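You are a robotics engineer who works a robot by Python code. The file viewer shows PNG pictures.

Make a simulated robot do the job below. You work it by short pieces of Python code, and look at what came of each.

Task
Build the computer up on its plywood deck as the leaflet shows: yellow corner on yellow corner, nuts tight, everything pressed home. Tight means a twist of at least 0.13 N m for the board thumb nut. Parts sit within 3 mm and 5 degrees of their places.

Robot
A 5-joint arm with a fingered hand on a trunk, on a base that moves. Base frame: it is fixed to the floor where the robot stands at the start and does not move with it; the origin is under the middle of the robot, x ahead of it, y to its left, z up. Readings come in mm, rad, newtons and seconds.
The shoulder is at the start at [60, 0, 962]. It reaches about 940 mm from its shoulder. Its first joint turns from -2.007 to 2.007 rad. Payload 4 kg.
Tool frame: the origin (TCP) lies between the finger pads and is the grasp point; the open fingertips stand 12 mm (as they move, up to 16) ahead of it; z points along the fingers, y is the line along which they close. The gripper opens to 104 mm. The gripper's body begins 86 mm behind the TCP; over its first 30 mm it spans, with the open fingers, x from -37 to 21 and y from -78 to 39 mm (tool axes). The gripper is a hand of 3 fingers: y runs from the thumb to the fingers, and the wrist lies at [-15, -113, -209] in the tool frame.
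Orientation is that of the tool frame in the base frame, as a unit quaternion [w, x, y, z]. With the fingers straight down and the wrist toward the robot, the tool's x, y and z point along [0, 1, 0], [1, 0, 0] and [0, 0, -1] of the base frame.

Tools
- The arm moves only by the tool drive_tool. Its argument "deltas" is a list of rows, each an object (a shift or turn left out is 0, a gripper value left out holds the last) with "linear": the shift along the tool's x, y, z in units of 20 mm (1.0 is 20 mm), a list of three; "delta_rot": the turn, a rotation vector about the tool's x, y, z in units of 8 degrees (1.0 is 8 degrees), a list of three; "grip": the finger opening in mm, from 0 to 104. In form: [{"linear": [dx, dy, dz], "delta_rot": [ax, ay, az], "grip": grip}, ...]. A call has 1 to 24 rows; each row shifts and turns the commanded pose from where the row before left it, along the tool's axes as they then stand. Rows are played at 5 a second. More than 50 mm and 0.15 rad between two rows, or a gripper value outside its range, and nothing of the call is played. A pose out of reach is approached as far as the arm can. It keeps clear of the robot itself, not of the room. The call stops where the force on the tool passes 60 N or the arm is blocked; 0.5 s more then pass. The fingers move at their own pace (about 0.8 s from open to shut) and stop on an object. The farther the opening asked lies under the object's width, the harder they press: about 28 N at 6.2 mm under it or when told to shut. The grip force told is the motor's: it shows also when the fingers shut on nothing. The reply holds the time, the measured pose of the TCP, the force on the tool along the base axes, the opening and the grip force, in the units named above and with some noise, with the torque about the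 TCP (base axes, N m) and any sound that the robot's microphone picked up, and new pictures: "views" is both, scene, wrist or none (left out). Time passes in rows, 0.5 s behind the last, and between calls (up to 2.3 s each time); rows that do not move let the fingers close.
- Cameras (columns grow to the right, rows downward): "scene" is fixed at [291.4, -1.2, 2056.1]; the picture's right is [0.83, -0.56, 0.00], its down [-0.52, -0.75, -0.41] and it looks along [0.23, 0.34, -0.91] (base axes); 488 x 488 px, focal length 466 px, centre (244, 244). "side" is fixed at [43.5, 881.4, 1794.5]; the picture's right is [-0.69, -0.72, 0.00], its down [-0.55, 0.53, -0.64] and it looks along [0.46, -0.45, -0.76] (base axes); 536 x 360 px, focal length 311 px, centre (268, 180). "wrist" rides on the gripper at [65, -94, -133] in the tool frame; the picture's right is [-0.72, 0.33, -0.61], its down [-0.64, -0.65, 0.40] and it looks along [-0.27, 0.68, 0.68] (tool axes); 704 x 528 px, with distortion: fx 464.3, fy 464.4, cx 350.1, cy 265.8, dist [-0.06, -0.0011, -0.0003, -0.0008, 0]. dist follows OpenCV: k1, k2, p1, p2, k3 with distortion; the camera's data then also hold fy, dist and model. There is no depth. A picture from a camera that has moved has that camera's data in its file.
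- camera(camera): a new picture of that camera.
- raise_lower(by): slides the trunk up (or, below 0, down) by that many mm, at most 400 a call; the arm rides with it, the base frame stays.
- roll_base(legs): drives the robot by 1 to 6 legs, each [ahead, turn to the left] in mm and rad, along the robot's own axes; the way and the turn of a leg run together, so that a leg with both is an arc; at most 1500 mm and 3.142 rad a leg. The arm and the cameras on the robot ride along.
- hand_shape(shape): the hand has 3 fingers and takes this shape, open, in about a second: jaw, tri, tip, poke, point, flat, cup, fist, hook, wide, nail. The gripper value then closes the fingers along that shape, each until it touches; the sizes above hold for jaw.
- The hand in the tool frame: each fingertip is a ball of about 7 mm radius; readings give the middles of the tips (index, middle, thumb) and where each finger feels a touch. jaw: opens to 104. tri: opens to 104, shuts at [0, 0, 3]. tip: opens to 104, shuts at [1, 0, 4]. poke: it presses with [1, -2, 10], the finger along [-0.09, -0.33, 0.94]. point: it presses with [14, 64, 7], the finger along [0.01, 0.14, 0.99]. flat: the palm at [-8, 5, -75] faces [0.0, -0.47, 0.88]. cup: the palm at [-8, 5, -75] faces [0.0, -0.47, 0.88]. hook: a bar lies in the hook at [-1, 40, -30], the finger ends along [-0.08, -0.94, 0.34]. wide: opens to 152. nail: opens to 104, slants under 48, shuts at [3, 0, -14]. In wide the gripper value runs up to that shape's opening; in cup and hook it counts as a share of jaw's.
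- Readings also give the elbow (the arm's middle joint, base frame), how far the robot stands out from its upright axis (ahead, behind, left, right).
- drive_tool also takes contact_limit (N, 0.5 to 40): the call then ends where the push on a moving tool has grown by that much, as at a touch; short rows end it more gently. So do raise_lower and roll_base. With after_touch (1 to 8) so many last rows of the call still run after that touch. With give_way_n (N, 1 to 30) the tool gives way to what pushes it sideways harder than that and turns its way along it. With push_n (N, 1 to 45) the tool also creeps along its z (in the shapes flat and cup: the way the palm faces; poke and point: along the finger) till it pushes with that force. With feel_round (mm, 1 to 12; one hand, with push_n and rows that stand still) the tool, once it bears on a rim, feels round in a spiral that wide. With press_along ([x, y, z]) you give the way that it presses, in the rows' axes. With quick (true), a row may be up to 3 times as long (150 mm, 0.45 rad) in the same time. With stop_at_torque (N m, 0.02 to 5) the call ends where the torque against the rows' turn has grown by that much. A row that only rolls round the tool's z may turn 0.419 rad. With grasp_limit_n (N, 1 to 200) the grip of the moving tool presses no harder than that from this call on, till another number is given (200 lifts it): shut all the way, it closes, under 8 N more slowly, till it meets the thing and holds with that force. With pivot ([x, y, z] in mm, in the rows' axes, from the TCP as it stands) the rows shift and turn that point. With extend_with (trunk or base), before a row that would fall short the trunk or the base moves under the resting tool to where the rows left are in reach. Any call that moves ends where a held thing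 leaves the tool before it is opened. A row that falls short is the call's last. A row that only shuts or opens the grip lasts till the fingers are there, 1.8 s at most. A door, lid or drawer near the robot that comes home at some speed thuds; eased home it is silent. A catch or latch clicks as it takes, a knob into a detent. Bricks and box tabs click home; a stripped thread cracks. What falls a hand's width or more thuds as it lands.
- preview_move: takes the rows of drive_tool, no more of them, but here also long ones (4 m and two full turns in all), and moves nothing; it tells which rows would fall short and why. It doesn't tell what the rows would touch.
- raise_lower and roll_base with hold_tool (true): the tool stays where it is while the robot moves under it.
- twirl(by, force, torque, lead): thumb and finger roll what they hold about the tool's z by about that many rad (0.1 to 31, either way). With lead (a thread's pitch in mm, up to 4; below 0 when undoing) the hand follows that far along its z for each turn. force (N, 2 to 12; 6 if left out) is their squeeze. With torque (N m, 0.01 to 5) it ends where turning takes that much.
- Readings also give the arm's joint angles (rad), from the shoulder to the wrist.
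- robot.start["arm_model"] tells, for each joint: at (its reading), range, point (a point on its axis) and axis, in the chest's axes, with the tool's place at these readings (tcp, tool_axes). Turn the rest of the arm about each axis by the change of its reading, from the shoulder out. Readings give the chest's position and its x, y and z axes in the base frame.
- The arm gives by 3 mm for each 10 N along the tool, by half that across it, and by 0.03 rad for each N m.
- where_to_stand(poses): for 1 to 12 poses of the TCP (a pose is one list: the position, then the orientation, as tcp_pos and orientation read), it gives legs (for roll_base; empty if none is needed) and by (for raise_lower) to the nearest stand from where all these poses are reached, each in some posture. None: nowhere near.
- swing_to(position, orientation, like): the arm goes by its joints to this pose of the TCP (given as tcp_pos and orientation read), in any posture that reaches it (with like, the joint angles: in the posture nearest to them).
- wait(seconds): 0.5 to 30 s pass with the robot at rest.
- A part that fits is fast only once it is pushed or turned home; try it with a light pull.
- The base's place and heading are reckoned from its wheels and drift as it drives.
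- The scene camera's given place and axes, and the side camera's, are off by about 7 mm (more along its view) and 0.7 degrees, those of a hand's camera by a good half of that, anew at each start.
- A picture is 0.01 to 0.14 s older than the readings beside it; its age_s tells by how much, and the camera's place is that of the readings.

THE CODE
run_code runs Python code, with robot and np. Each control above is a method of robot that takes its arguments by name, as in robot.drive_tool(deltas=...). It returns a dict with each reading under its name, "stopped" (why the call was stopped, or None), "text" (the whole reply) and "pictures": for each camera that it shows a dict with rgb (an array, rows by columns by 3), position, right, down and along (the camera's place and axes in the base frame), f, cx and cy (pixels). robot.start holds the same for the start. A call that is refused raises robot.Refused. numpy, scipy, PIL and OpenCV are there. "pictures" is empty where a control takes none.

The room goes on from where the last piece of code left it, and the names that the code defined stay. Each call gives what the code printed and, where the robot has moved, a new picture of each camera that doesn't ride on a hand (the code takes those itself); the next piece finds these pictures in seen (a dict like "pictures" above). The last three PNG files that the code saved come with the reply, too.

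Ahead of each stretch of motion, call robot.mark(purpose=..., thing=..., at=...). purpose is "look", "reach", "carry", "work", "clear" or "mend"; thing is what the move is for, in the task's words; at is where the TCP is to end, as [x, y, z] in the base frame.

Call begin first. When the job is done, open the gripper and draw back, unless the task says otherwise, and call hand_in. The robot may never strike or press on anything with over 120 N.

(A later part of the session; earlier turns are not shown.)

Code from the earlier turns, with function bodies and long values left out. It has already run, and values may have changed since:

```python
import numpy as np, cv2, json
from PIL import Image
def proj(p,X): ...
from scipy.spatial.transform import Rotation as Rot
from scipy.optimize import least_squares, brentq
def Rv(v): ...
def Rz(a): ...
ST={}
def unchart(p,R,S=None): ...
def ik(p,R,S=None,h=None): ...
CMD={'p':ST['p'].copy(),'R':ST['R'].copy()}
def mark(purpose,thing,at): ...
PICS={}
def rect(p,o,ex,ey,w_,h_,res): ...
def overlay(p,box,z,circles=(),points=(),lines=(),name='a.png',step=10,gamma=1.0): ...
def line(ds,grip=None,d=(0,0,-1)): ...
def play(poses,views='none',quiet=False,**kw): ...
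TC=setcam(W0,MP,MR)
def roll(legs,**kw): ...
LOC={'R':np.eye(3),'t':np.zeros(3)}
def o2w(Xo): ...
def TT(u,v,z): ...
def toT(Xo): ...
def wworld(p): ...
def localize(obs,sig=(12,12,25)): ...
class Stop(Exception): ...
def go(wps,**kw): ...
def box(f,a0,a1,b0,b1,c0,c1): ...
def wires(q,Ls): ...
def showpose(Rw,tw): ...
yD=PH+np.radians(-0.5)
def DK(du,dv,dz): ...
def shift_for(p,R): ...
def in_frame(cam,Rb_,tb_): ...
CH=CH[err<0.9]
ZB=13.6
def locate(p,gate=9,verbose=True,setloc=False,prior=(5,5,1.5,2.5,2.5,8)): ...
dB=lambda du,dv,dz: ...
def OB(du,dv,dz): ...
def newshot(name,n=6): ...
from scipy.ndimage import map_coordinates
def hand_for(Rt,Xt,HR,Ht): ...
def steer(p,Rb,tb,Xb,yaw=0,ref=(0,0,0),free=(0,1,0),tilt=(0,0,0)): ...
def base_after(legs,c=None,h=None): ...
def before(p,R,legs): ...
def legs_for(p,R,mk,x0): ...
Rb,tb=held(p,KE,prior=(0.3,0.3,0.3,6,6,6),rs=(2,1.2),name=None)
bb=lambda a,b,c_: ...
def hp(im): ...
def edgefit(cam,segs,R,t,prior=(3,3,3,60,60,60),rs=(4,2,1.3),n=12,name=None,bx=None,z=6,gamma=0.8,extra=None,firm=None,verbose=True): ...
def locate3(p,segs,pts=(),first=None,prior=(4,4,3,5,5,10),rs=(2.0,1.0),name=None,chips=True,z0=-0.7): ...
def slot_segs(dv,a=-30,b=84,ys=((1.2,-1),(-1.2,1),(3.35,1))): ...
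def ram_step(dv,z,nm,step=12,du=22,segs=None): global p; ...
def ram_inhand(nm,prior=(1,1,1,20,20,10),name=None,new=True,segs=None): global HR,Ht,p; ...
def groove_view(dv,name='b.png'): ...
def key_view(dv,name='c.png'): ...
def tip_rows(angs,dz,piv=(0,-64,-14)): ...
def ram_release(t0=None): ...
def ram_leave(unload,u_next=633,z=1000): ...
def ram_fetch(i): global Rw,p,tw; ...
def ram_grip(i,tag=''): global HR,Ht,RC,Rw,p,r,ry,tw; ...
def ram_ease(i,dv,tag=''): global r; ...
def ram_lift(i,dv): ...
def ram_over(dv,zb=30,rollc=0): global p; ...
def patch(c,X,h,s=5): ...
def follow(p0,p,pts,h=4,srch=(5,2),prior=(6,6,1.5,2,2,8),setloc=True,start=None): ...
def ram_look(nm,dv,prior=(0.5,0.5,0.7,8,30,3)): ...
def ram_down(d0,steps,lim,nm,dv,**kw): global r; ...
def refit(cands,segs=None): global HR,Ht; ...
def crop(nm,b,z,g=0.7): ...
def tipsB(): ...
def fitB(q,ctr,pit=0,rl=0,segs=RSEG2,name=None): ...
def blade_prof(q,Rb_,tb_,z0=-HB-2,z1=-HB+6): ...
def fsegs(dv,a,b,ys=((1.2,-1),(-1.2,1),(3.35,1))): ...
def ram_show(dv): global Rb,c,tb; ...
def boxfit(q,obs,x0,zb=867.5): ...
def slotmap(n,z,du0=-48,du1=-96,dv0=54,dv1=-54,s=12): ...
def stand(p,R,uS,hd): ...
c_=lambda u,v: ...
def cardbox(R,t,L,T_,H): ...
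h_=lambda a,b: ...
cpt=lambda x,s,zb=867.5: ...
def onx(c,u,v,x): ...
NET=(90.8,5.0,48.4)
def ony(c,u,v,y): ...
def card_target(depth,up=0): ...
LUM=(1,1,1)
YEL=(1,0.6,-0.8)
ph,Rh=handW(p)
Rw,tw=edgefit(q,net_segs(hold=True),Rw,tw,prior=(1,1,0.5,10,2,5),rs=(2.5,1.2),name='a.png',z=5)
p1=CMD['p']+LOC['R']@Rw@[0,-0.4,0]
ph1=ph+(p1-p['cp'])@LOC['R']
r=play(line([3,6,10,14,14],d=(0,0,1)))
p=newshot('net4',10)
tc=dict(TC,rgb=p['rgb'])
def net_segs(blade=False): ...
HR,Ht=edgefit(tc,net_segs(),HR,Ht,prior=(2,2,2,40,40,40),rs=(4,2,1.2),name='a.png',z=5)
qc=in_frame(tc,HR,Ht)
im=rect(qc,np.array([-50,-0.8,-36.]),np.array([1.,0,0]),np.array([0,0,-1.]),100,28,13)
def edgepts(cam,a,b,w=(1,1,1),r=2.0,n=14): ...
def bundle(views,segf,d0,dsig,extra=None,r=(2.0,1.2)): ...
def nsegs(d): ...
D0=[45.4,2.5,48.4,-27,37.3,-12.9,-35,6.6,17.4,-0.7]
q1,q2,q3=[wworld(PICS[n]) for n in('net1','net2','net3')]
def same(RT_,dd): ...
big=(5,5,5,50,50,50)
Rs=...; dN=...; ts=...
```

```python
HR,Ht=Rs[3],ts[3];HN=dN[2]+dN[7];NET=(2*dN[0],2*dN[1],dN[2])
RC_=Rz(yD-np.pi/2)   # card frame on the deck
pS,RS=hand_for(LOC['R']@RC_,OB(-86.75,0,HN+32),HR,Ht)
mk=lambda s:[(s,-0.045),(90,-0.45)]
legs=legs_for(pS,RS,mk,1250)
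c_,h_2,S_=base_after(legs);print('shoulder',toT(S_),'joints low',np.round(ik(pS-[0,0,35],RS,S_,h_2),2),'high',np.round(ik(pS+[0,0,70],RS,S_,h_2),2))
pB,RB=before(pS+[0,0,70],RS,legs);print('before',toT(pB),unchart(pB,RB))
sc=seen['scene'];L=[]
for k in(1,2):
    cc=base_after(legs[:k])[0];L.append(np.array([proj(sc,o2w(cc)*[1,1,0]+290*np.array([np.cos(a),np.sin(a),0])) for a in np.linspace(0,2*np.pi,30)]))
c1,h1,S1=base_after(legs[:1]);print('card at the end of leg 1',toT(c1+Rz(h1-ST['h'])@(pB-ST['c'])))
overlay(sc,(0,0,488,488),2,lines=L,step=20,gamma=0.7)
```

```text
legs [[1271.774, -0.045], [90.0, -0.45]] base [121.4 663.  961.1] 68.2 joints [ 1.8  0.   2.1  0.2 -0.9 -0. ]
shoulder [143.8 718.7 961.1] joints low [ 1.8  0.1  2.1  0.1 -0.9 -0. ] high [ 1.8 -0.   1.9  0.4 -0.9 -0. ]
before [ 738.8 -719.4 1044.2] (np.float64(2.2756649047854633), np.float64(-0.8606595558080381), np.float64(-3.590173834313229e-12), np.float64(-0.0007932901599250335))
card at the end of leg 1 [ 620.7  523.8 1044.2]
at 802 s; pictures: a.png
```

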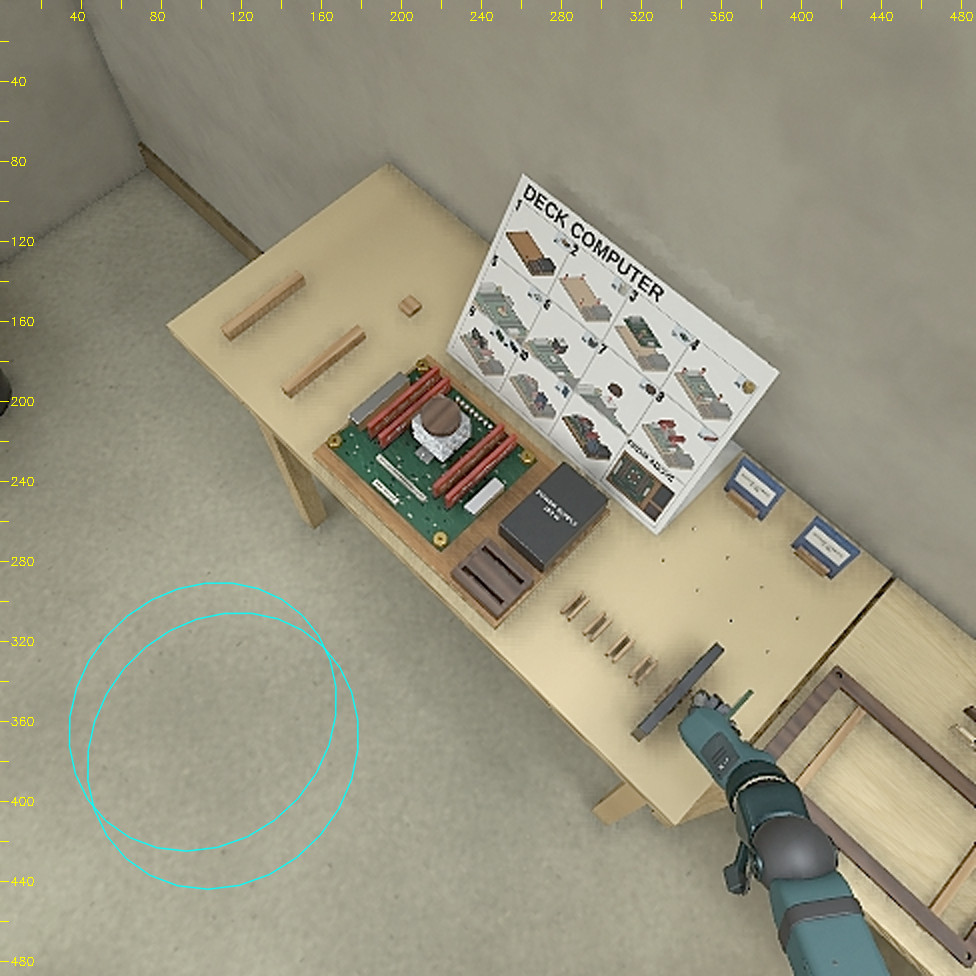

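```python
al,q7,_,_=unchart(pB,RB);al0,q0,_,_=unchart(CMD['p'],CMD['R']);t0=toT(CMD['p'])
go([(TT(t0[0]+3,t0[1]-25,1000),al0,q0),(TT(690,-420,1040),al,q7),(pB,al,q7)],step=45,quiet=True)
r=roll(legs)
if r['stopped']: raise Stop(r['stopped'])
p=newshot('net5',8);c=in_frame(wworld(p),Rz(yD),DK(0,0,ZB))
def slotw(): return box(bb,-61.55,-53.95,-46.9,46.9,0,7)[1:2]+box(bb,-90.55,-82.95,-22.4,22.4,0,7)[1:2]
overlay(p,(0,0,704,528),2,step=20,gamma=0.8,lines=wires(c,slotw()),points=[proj(c,X) for X in[(-85,104,14.7),(-85,-104,14.7),(85,104,14.7)]])
```

```text
time_s=813.0 | stopped=None | force=[0.1, -0.3, -0.4] | moment=[0.02, 0.02, 0.02] | finger_gap=0.0 | grip_force=21.5 | tcpT [ 563.6  387.2 1046.5]
   > touch: [[7.3, 2.5, 4.3], [-10.2, 3.1, 4.1], [1.5, -3.0, 3.3]]
   base [141.  682.9  64.4] shoulder [167.  737.  963.2] odo [15.1, 699.6, 1.31] stands [286.0, 286.0, 326.0, 553.0] off cmd [1.4 2.4 0.2] [0.005, 0.001, -0.001]
at 813 s; pictures: scene, side, a.png
```

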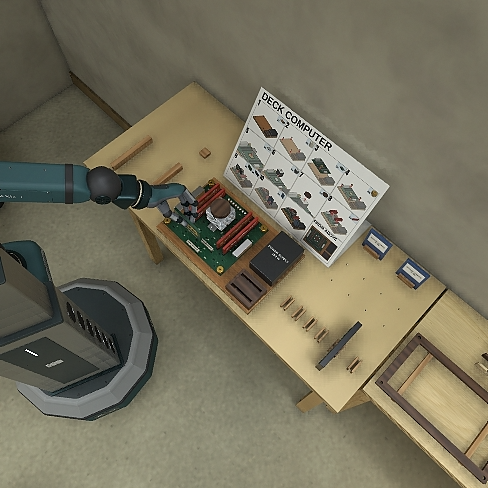

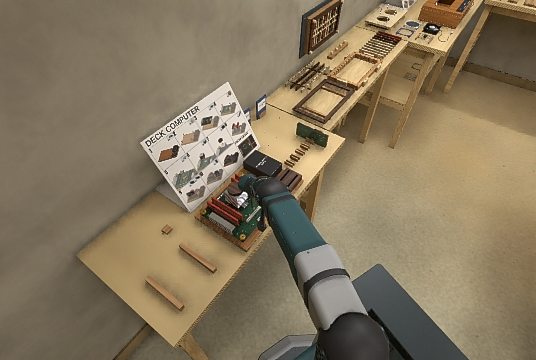

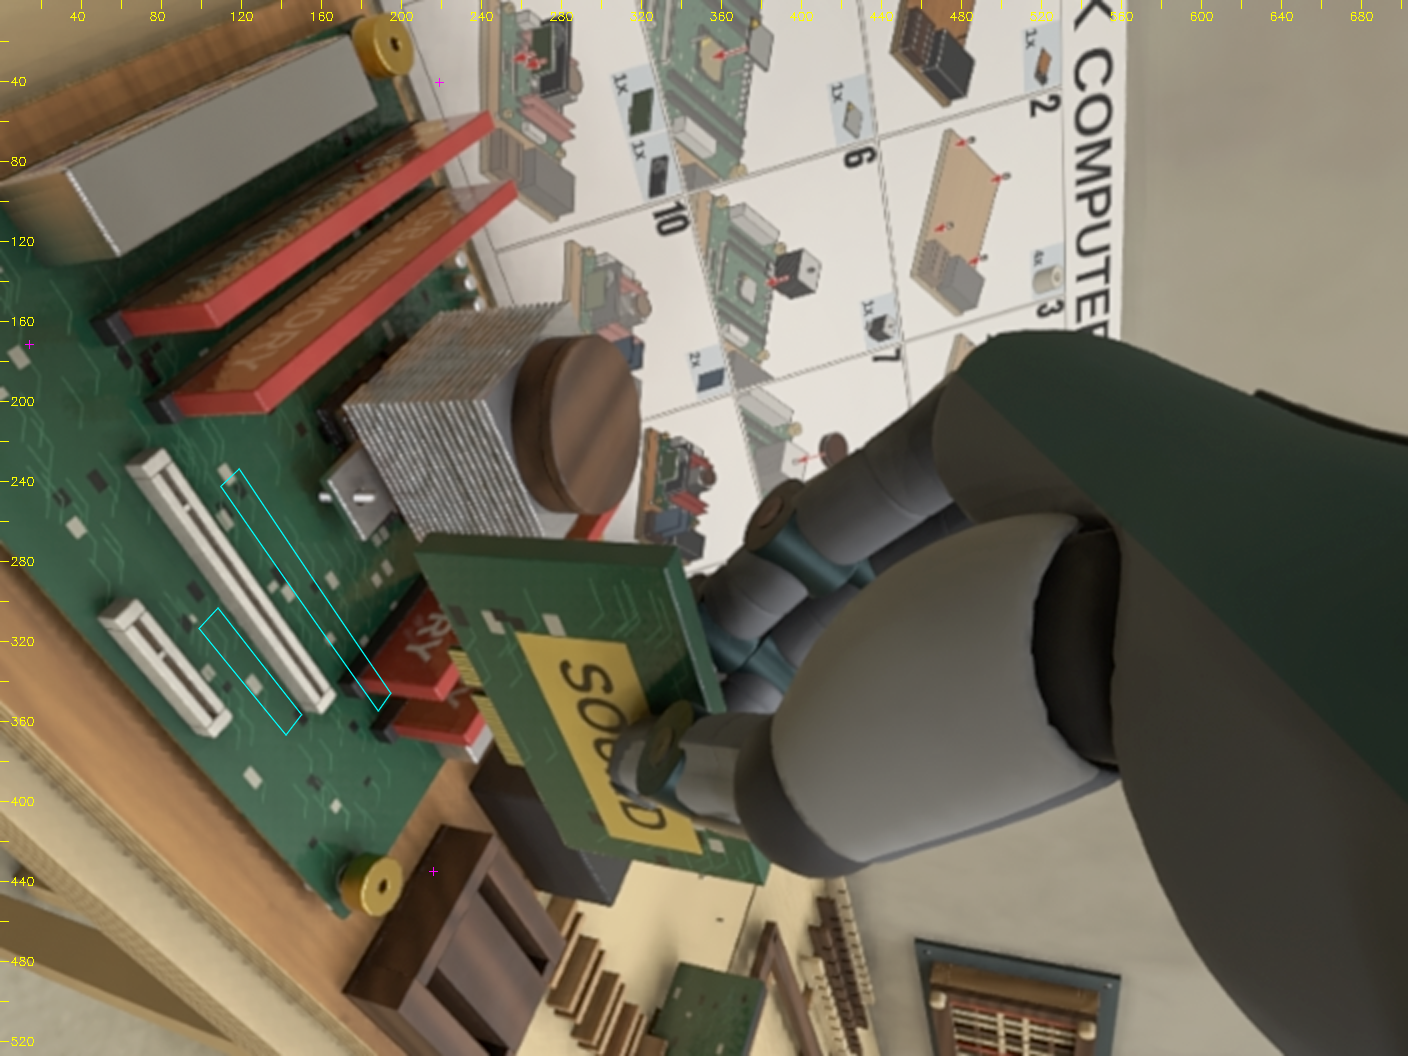

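```python
Bw=lambda X:DK(0,0,ZB)+Rz(yD)@np.array(X,float)
localize([(p,Bw((84.9,104.3,14.7)),(197,22)),(p,Bw((-85,-104,14.7)),(191,443)),(p,Bw((-57.75,-46.9,7)),(163,352)),(p,Bw((-86.75,-22.4,7)),(111.5,363))],sig=(40,40,40))
locate(p)
WH=(1,0.3,1)
def pci_segs(which='both'):
    S=[]
    if which!='short': S+=[((-53.95,40,7),(-53.95,-40,7),WH),((-56.65,26,7),(-56.65,-40,7),WH),((-58.85,26,7),(-58.85,-40,7),WH),((-55,-46.9,7),(-60.5,-46.9,7),WH)]
    if which!='long': S+=[((-82.95,18,7),(-82.95,-18,7),WH),((-85.65,2,7),(-85.65,-16,7),WH),((-87.85,2,7),(-87.85,-16,7),WH),((-84,-22.4,7),(-89.5,-22.4,7),WH)]
    return S
c=p['bcam'];overlay(p,(30,200,230,400),6,step=10,gamma=0.9,lines=wires(c,slotw()+[np.array(s[:2],float) for s in pci_segs()]),points=[proj(c,X) for X in CH]+[proj(c,X) for X in[(-86.75,5.8,7),(-57.75,30.2,7)]])
tc=dict(TC,rgb=p['rgb'])
def nfit(idx=None,prior=(0.7,0.7,0.7,30,30,30),name=None,rs=(2.5,1.2)):
    global HR,Ht
    tc=dict(TC,rgb=p['rgb']);S=nsegs(dN);S=[S[i] for i in (idx or [0,1,2,3,4,5,6,7,8,9,10,12,13,14,15])]
    HR,Ht=edgefit(tc,S,HR,Ht,prior=prior,rs=rs,name=name,z=5,firm=lambda R_,t_:[(R_[:,1]@(np.array([0,0.2,3.8])-t_)-0.33)/0.25]);print('  in hand',Ht,np.round(np.degrees([np.arctan2(HR[2,0],-HR[0,0]),HR[1,0],HR[1,2]]),2))
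nfit(name='b.png')
pS,RS=hand_for(LOC['R']@RC_,OB(-86.75,0,HN+12),HR,Ht);print('off',unchart(pS,RS),'shift needed',shift_for(pS,RS))
```

```text
localize [-14.7  23.5 -14.8] res px [ 0.4 -0.7 -0.3  0.4  1.  -0.1 -0.3  0.3] shoulderT [145.  717.7 963.2] dyaw deg -3.8
  located with 11 chips, rms 0.03 shift [-0.6  0.5  0.4 -0.3 -0.8 -0.5] hand [-85.7   4.7 150.9]
  edgefit 173 of 180 med [ 0.2 -0.1  0.2 -0.   0.1 -0.4 -0.3 -0.2 -0.3 -0.4 -0.5  0.1  0.1 -0.4  0.3] shift [ 0.2  0.   0.2 18.1 15.   9.6] sd [0.1 0.2 0.2 2.  1.8 1.8]
  in hand [-7.9 -0.1 -4.6] [36.1 -1.6  0.9]
off (np.float64(2.2592893887108336), np.float64(-0.8803537853040841), np.float64(0.013538308964302111), np.float64(-0.5154670304166163)) shift needed -6.616815245320634
at 813 s; pictures: a.png, b.png
```

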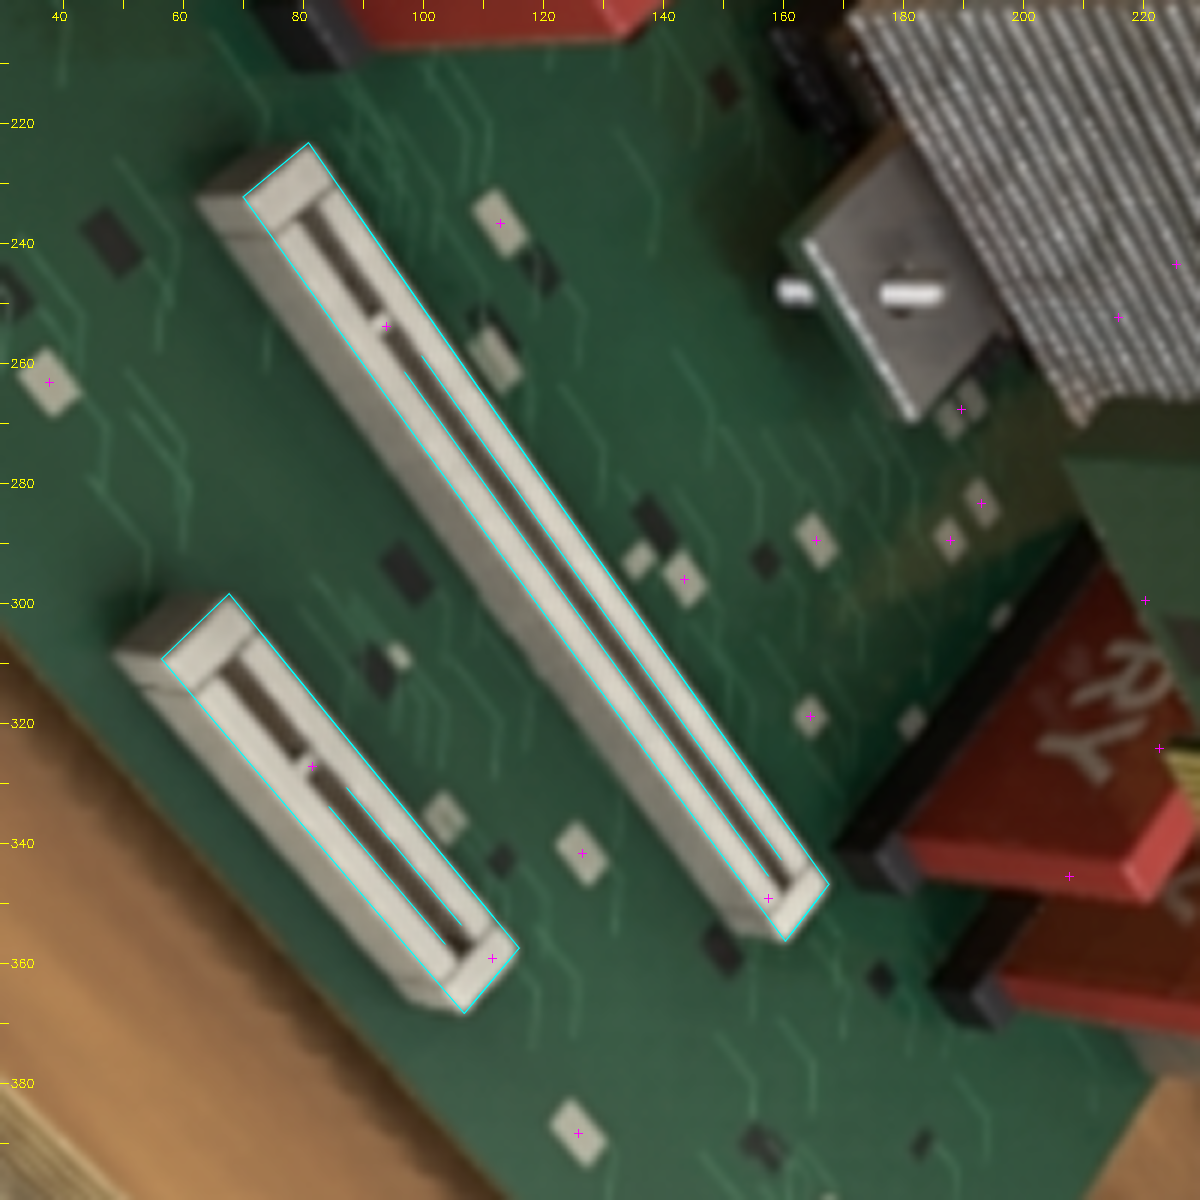

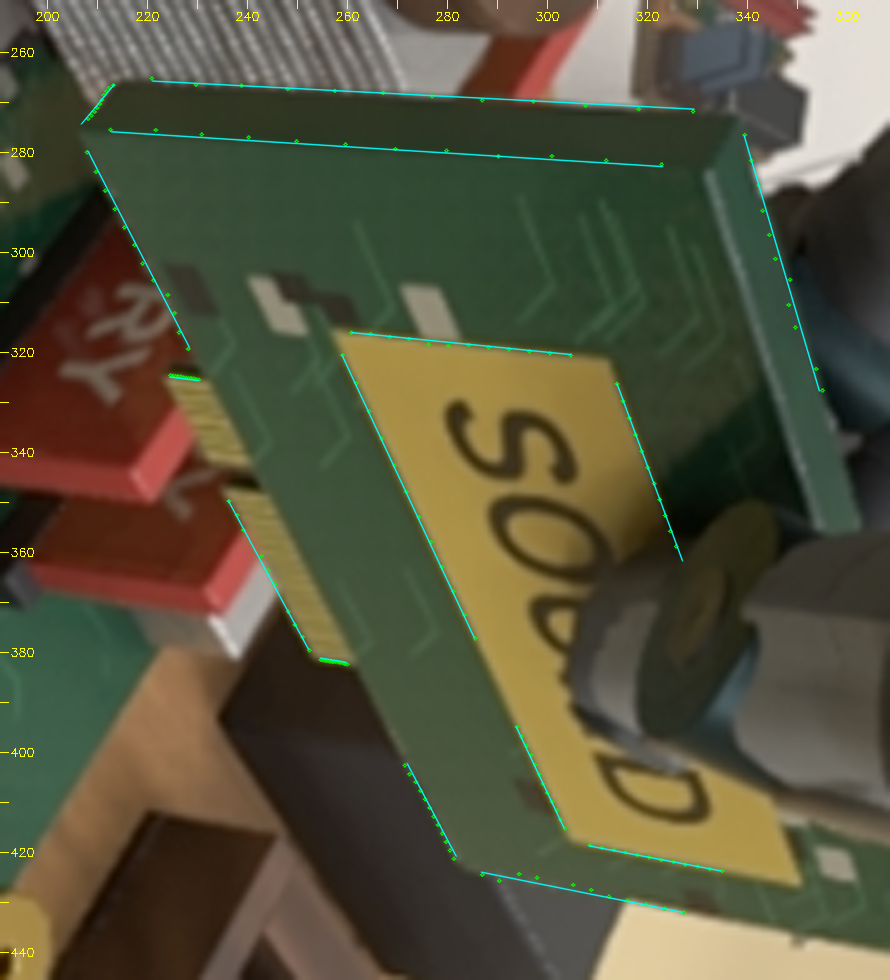

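```python
def cshow(du,H_,bl,name='a.png',bx=(170,270,310,420),z=8):
    global Rb,tb,c
    c=p['bcam'];Rb,tb=p['bR']@HR,p['bp']+p['bR']@Ht
    print('  top',np.round(tb,2),'rot du,dv,z',np.round(np.degrees(Rot.from_matrix(Rb@Rz(np.pi/2)).as_rotvec()),2).tolist(),'blade left,mid,right',np.round([tb+Rb@[x,0,-H_] for x in(-bl,0,bl)],2).tolist())
    overlay(p,bx,z,step=10,gamma=0.8,name=name,lines=wires(c,slotw()+[np.array([tb+Rb@[sg*bl,-0.73,-H_] for sg in(1,-1)])]),points=[proj(c,X) for X in CH]+[proj(c,X) for X in[(-86.75,5.8,7),(-57.75,30.2,7)]])
cshow(-86.75,HN,17.8)
p1,al1,q1=steer(p,Rb,tb,(-86.75,0,20),yaw=-np.pi/2,ref=(0,0,-HN),free=(1,0,0))
go([(p1+[0,0,30],al1,q1),(p1,al1,q1)],step=30,quiet=True)
p=newshot('net6',8);locate(p);nfit([0,1,2,3,4,7,10,12,13,14,15],prior=(0.4,0.4,0.4,10,10,10));cshow(-86.75,HN,17.8,bx=(130,260,290,420),z=7)
```

```text
top [-85.8   0.8 159.1] rot du,dv,z [1.15, 0.42, -1.11] blade left,mid,right [[-85.8, 19.73, 103.79], [-86.15, 1.94, 103.43], [-86.49, -15.86, 103.08]]
  tilt deg -1.07 off 0.0012 move [ -0.1  -1.  -83.5]
  located with 7 chips, rms 0.07 shift [-1.4  0.5  0.9  0.5 -0.8  0.1] hand [-86.6   3.7  67.6]
  edgefit 129 of 132 med [ 0.2 -0.1  0.1 -0.   0.1  0.4 -0.6  0.1 -0.  -0.3  0.2] shift [  0.   -0.1  -0.1  -2.5 -25.3  20.9] sd [0.1 0.2 0.2 1.9 2.3 2.2]
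  in hand [-7.9 -0.2 -4.7] [34.7 -2.5  0.1]
  top [-86.6   0.1  76. ] rot du,dv,z [-1.63, 0.13, -0.85] blade left,mid,right [[-86.5, 16.3, 19.8], [-86.77, -1.49, 20.31], [-87.03, -19.28, 20.82]]
at 814 s; pictures: scene, side, a.png
```

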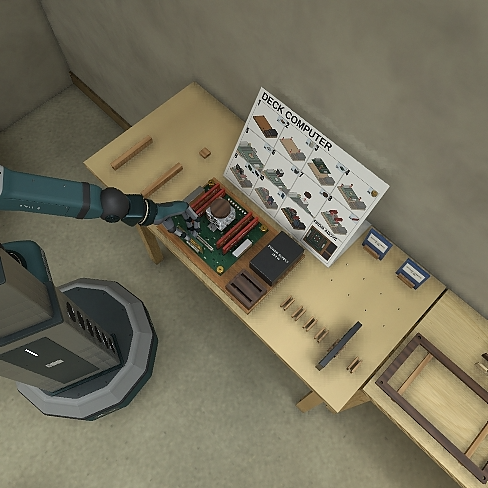

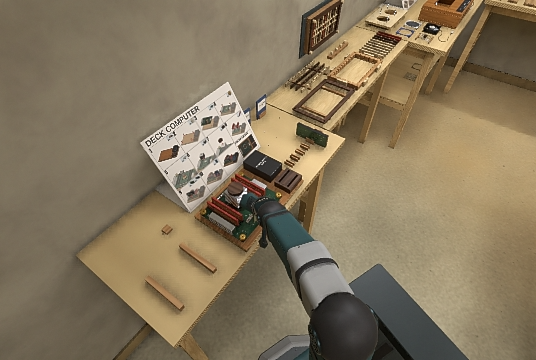

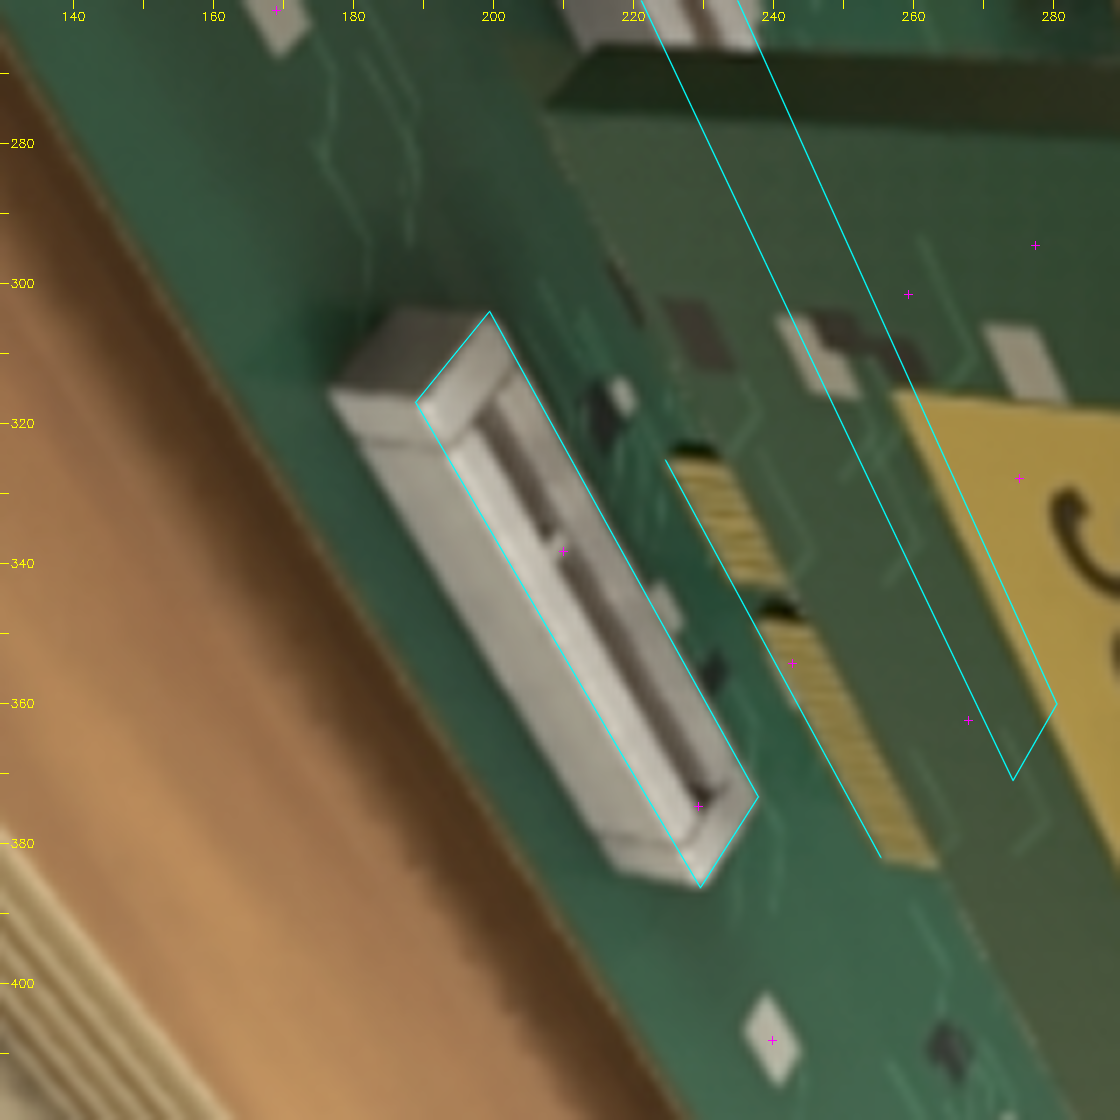

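```python
def track(cam0,cam,R,t,pts,h=3.5,srch=(2.5,1.0),prior=(1,1,1,25,25,25),firm=None,s=6,thr=0.8):
    "pose of an object in cam from patches on its y=const faces; cam0 is a picture in the object's frame"
    R0_,t0=R.copy(),t.copy();x=np.zeros(6)
    pt=lambda c,X,hh:np.sqrt(rect(c,np.array(X,float)+[-hh,0,hh],np.array([1.,0,0]),np.array([0,0,-1.]),2*hh,2*hh,s).astype(np.float32))
    for sr in srch:
        c=in_frame(cam,Rv(x[3:]/1000)@R0_,t0+x[:3]);ob=[]
        for X in pts:
            hh=X[3] if len(X)>3 else h;X=np.array(X[:3],float)
            m=cv2.matchTemplate(pt(c,X,hh+sr),pt(cam0,X,hh),cv2.TM_CCOEFF_NORMED);m=cv2.resize(m,None,fx=6,fy=6,interpolation=cv2.INTER_CUBIC);i,j=np.unravel_index(m.argmax(),m.shape)
            d=np.array([((j+.5)/6-.5)/s-sr,0,-((i+.5)/6-.5)/s+sr])
            if m.max()>thr: ob.append((X,proj(c,X+d)))
        f=lambda x:np.r_[np.hstack([(proj(cam,Rv(x[3:]/1000)@R0_@X+t0+x[:3])-uv)/0.15 for X,uv in ob]),x/np.array(prior),firm(Rv(x[3:]/1000)@R0_,t0+x[:3]) if firm else []]
        so=least_squares(f,x,loss='cauchy');x=so.x
    print('  track',len(ob),'of',len(pts),'res',np.round(np.linalg.norm(so.fun[:2*len(ob)].reshape(-1,2),axis=1)*0.15,2).tolist(),'sd',np.round(np.sqrt(np.diag(np.linalg.inv(so.jac.T@so.jac))),1))
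    return Rv(x[3:]/1000)@R0_,t0+x[:3]
N0=in_frame(dict(TC,rgb=PICS['net4']['rgb']),Rs[3],ts[3]);b=-dN[1]
im=rect(N0,np.array([-50,b,4.]),np.array([1.,0,0]),np.array([0,0,-1.]),100,64,12);Image.fromarray((255*(im/255.)**0.7).astype(np.uint8)).save('a.png')
NP=[(-27.5,b,-12.2),(-27.5,b,-34.8),(37.3,b,-34.8),(37.3,b,-12.2),(-17,b,-20),(-17,b,-27),(-7,b,-20),(-7,b,-27),(2,b,-28.5,2.5),(24,b,-24),(-30,b,-26),(-30,b,-39),(33,b,-8)]
pl=lambda R_,t_:[(R_[:,1]@(np.array([0,0.2,3.8])-t_)-0.33)/0.25]
def ntrack(nm=None):
    global HR,Ht
    HR,Ht=track(N0,dict(TC,rgb=(PICS[nm] if nm else p)['rgb']),HR,Ht,NP,firm=pl);print('  in hand',np.round(Ht,2),np.round(np.degrees([np.arctan2(HR[2,0],-HR[0,0]),HR[1,0],HR[1,2]]),2))
for nm in('net4','net5','net6'): HR,Ht=Rs[3],ts[3];ntrack(nm)
cshow(-86.75,HN,17.8,bx=(130,260,290,420),z=7,name='b.png')
```

```text
track 13 of 13 res [0.04, 0.04, 0.03, 0.01, 0.07, 0.05, 0.02, 0.02, 0.07, 0.02, 0.03, 0.04, 0.04] sd [0.1 0.1 0.2 2.1 1.2 1.5]
  in hand [-8.1 -0.1 -4.8] [35.3 -0.6  0.5]
  track 13 of 13 res [0.09, 0.49, 0.06, 0.06, 0.14, 0.13, 0.35, 0.14, 0.16, 0.29, 0.2, 0.12, 0.13] sd [0.1 0.2 0.3 2.7 1.5 2.1]
  in hand [-8.1  0.1 -4.2] [36.1 -1.7  0.6]
  track 13 of 13 res [0.17, 0.51, 0.02, 0.13, 0.16, 0.11, 0.4, 0.15, 0.11, 0.17, 0.16, 0.16, 0.08] sd [0.1 0.2 0.3 2.7 1.7 2.4]
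  in hand [-8.  -0.2 -4.5] [34.6 -2.5 -0.2]
  top [-86.7  -0.1  75.9] rot du,dv,z [-1.74, -0.19, -0.86] blade left,mid,right [[-86.22, 16.03, 19.71], [-86.49, -1.76, 20.25], [-86.76, -19.55, 20.8]]
at 814 s; pictures: a.png, b.png
```

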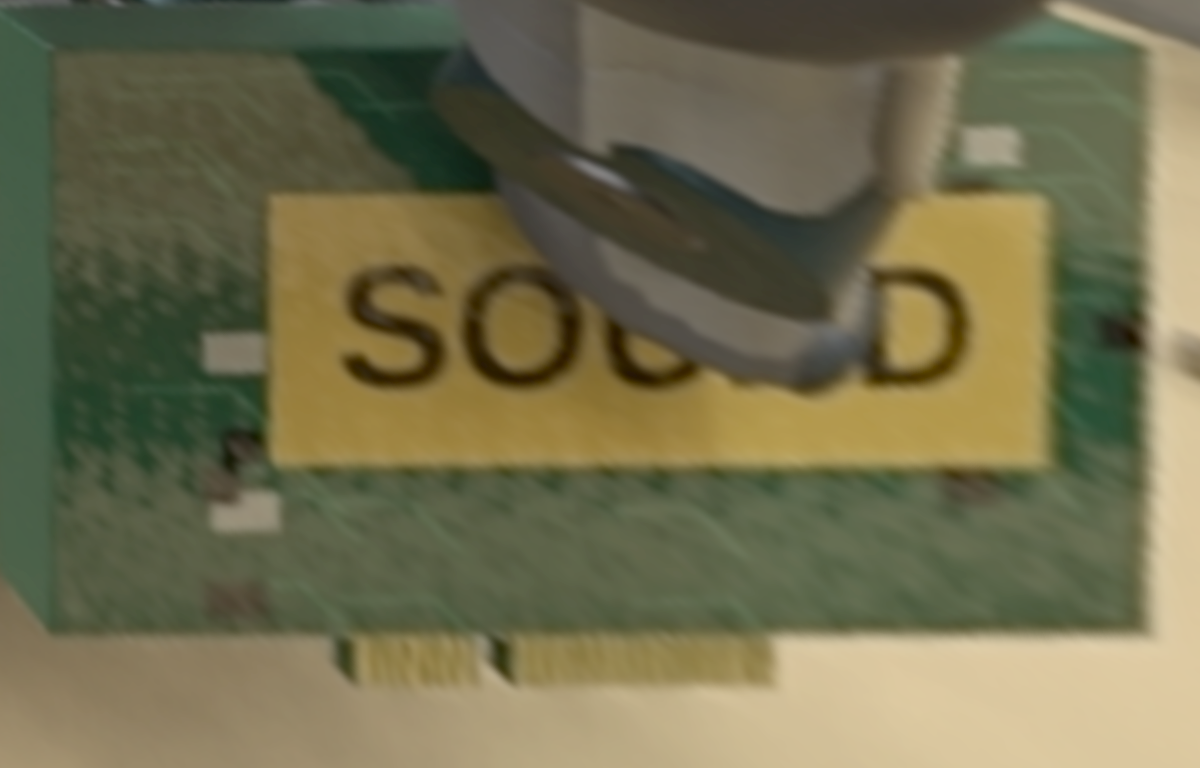

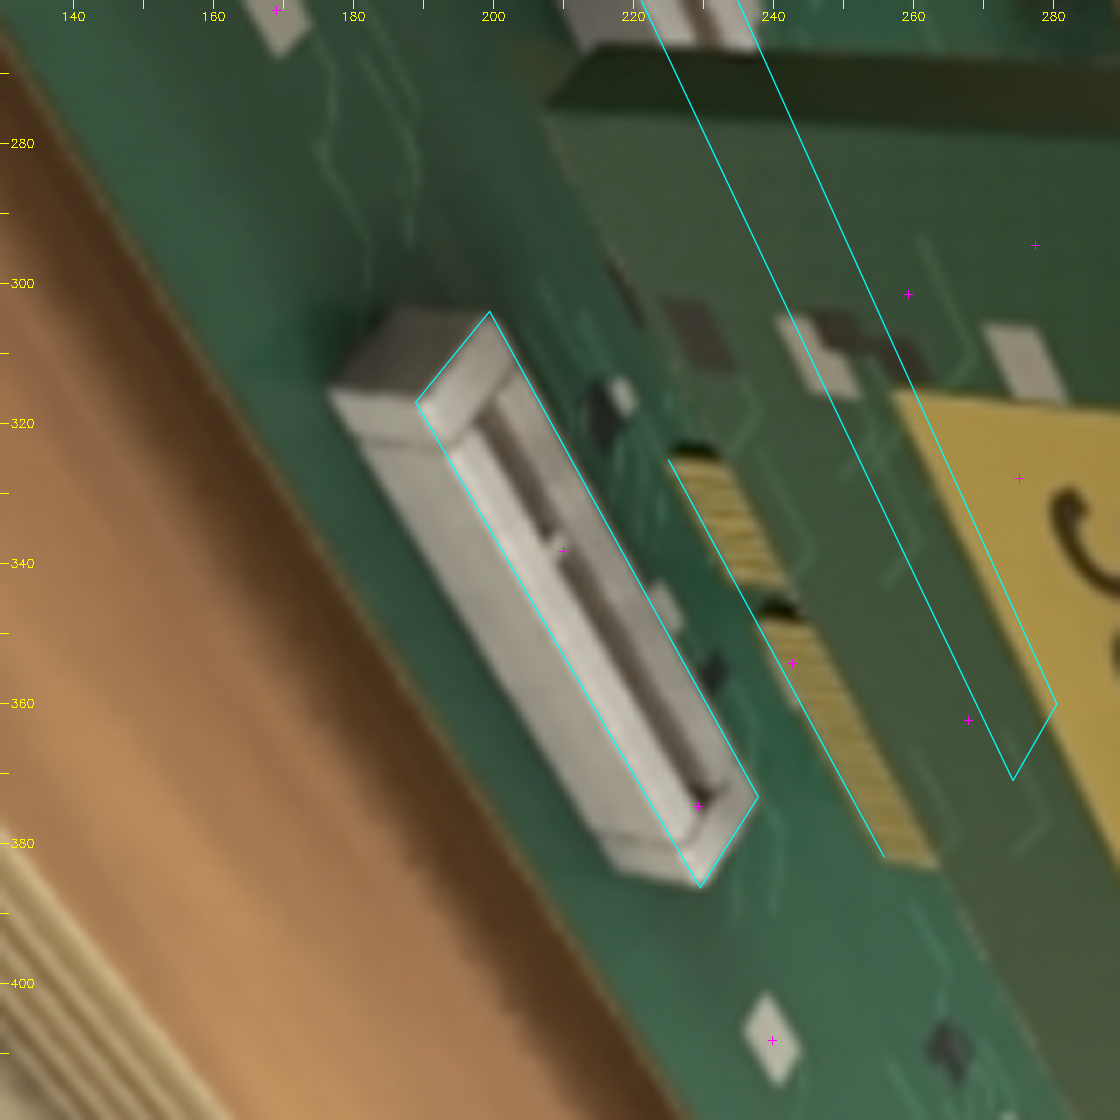

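```python
g=p;c0=g['bcam']
FP=[np.array(x,float) for x in[(-86.75,21,7),(-86.75,-21,7),(-90.5,22.4,7),(-57.75,45,7),(-57.75,30.2,7)]]+[X for X in CH if (lambda uv,d:d@c0['along']>0.7*np.linalg.norm(d) and 10<uv[0]<400 and 10<uv[1]<518 and (uv[0]<205 or uv[1]<255 or uv[0]<205+(uv[1]-275)*0.42))(proj(c0,X),X-c0['position'])]
print(np.round(FP,1).tolist())
def nlook(nm,**kw):
    global p
    p=newshot(nm,8);follow(PICS['net6'],p,FP,h=3.5,srch=(4,1.5));ntrack();cshow(-86.75,HN,17.8,bx=(180,290,290,410),z=9,**kw)
p1,al1,q1=steer(p,Rb,tb,(-86.75,0.15,10),yaw=-np.pi/2,ref=(0,0,-HN),free=(1,0,0))
go([(p1,al1,q1)],step=6,quiet=True)
nlook('net7')
```

```text
[[-86.8, 21.0, 7.0], [-86.8, -21.0, 7.0], [-90.5, 22.4, 7.0], [-57.8, 45.0, 7.0], [-57.8, 30.2, 7.0], [68.4, 99.8, 0.0], [81.3, -35.3, 0.0], [73.1, -22.5, 0.0], [33.9, 36.4, 0.0], [36.8, -36.3, 0.0], [24.3, -34.7, 0.0], [-86.8, -46.8, 0.0], [76.4, 43.2, 0.0], [76.3, 36.8, 0.0], [67.9, 60.6, 0.0], [-59.5, 100.4, 0.0], [-66.7, 81.1, 0.0], [-80.4, 42.5, 0.0], [-82.3, -26.0, 0.0], [-75.3, 76.8, 0.0], [54.4, 91.9, 0.0], [25.9, 66.1, 0.0], [42.8, 27.8, 0.0], [-38.4, 26.7, 0.0]]
  tilt deg -3.22 off 0.0008 move [  2.5   0.5 -10.2]
  follow: 24 of 24 res [0.4, 0.1, 0.2, 0.3, 1.4, 1.7, 3.2, 1.0, 0.6, 2.8, 1.5, 0.1, 0.4, 0.4, 1.3, 0.2, 0.1, 0.2, 0.4, 0.1, 1.6, 0.6, 1.4, 0.5] shift [-1.4 -0.2  1.  -2.6 -5.7 -0.2] hand [-82.8   4.3  57.7]
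  track 13 of 13 res [0.21, 0.58, 0.03, 0.09, 0.22, 0.07, 0.33, 0.12, 0.17, 0.14, 0.08, 0.03, 0.09] sd [0.1 0.1 0.2 2.5 1.6 2. ]
  in hand [-7.9 -0.3 -4.6] [34.6 -2.6 -0.2]
  top [-82.5   0.3  65.9] rot du,dv,z [0.09, 2.76, -0.17] blade left,mid,right [[-85.12, 18.23, 10.33], [-85.17, 0.43, 10.3], [-85.23, -17.37, 10.27]]
at 815 s; pictures: scene, side, a.png
```

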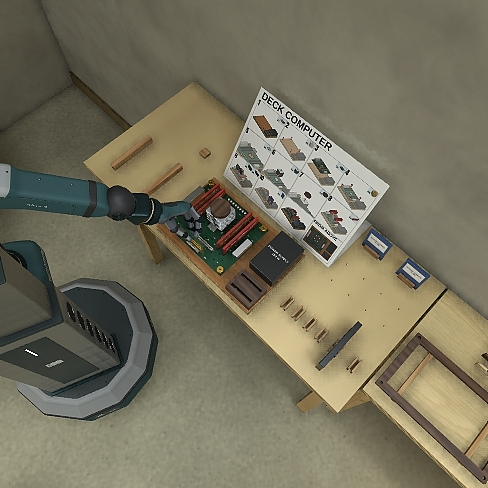

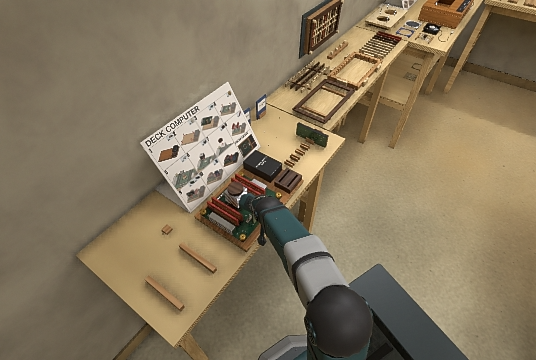

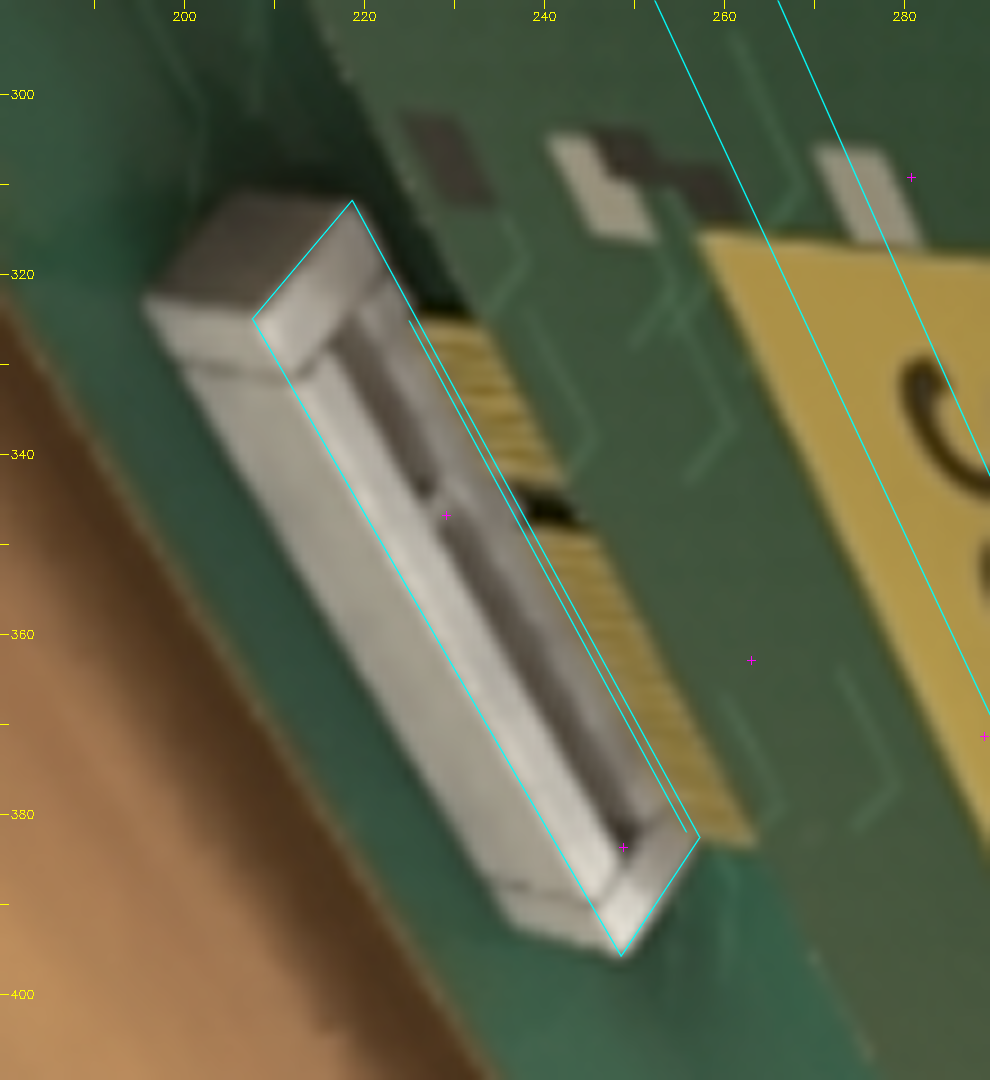

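```python
FP=[FP[i] for i in(0,1,2,3,11,12,13,15,16,17,18,19,23)]
p1,al1,q1=steer(p,Rb,tb,(-86.75,0.15,8.3),yaw=-np.pi/2-np.radians(0.6),ref=(0,0,-HN),free=(1,0,0),tilt=(0,np.radians(0.3),0))
go([(p1,al1,q1)],step=3,quiet=True)
nlook('net8')
```

```text
tilt deg -2.59 off 0.0017 move [-1.7 -0.5 -2. ]
  follow: 13 of 13 res [0.4, 0.7, 0.1, 0.5, 0.2, 0.2, 0.5, 0.1, 0.1, 0.2, 1.2, 0.1, 0.1] shift [ 0.8  1.1  0.1 -0.9 -1.3 -1.9] hand [-84.4   4.3  55.5]
  track 13 of 13 res [0.23, 0.47, 0.05, 0.06, 0.2, 0.08, 0.37, 0.13, 0.16, 0.1, 0.11, 0.06, 0.03] sd [0.1 0.1 0.2 2.5 1.6 1.9]
  in hand [-8.  -0.4 -4.6] [34.8 -2.5 -1.1]
  top [-84.2   0.3  63.8] rot du,dv,z [0.39, 2.33, -0.23] blade left,mid,right [[-86.4, 18.5, 8.23], [-86.48, 0.7, 8.11], [-86.55, -17.1, 7.99]]
at 816 s; pictures: scene, side, a.png
```

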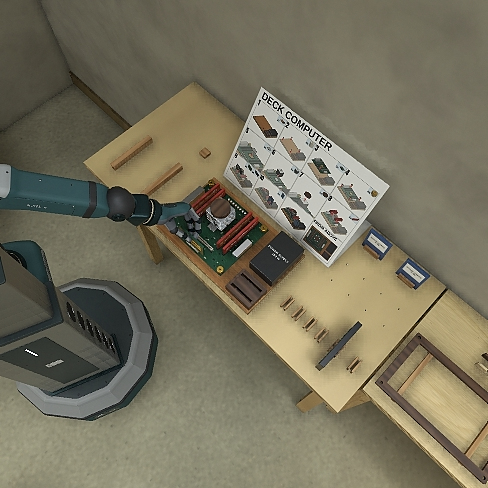

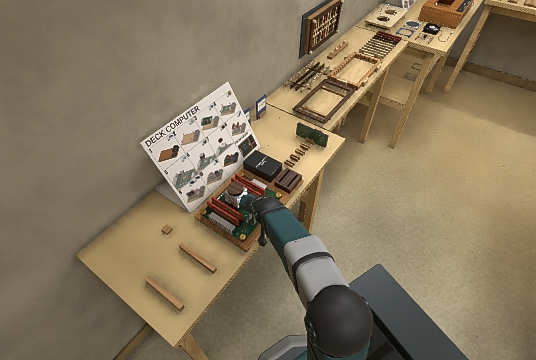

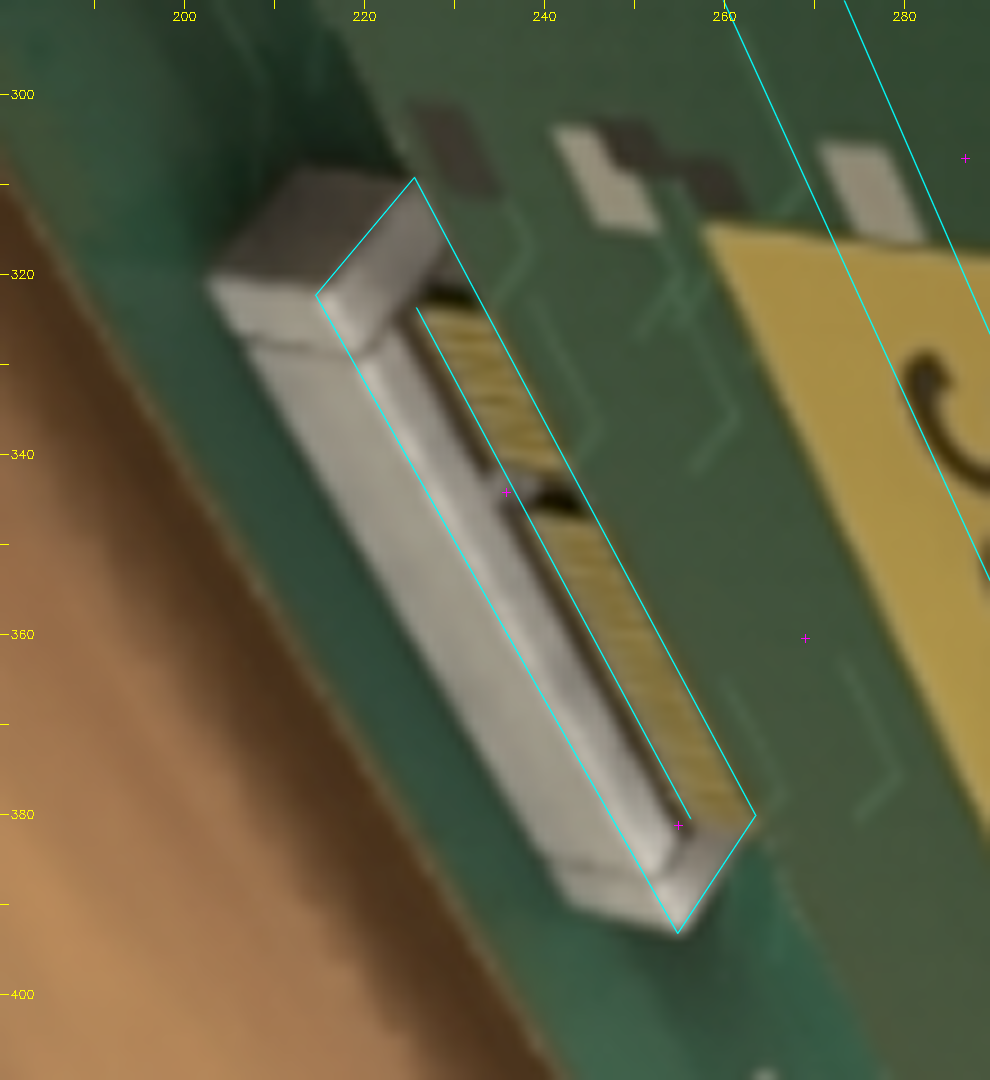

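```python
mark('work','sound card',OB(-86.75,4,48))
p1=CMD['p'].copy();P=[]
for d in[(-0.25,-0.55,-0.3),(0,0,-0.9),(0,0,-1),(0,0,-1),(0,0,-1),(0,0,-1)]: p1=p1+dB(*d);P.append((p1.copy(),CMD['R'],None))
r=play(P,contact_limit=5)
nlook('net9')
```

```text
time_s=817.8 | stopped=stopped in row 6: the force on the tool changed by as much as was asked; the commanded pose now lies on the row's line, as far along as the tool got | force=[-0.2, 1.3, 1.5] | moment=[0.01, -0.02, 0.0] | finger_gap=0.8 | grip_force=22.0 | tcpT [565.  387.1 947.7]
   > touch: [[5.4, 2.7, 4.3], [-11.4, 2.0, 3.3], [0.3, -2.7, 2.6]]
   > stopped in row 6: the force on the tool changed by as much as was asked; the commanded pose now lies on the row's line, as far along as the tool got
   off cmd [2.2 4.  0. ] [-0.0, -0.003, 0.005]
  follow: 13 of 13 res [1.5, 1.3, 0.3, 0.4, 0.3, 0.0, 0.2, 0.1, 0.1, 0.4, 1.4, 0.1, 0.1] shift [-0.8 -1.3  1.2 -0.6  2.6  0.9] hand [-84.6   4.5  53. ]
  track 13 of 13 res [0.26, 0.36, 0.05, 0.15, 0.18, 0.08, 0.3, 0.08, 0.16, 0.13, 0.08, 0.12, 0.04] sd [0.1 0.2 0.3 2.5 1.7 2.3]
  in hand [-9.1 -0.6 -4.6] [35.1 -2.5 -1.8]
  top [-84.5  -0.4  61.9] rot du,dv,z [0.62, 1.74, -0.25] blade left,mid,right [[-86.11, 17.96, 6.45], [-86.19, 0.16, 6.26], [-86.27, -17.64, 6.07]]
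at 818 s; pictures: scene, side, a.png
```

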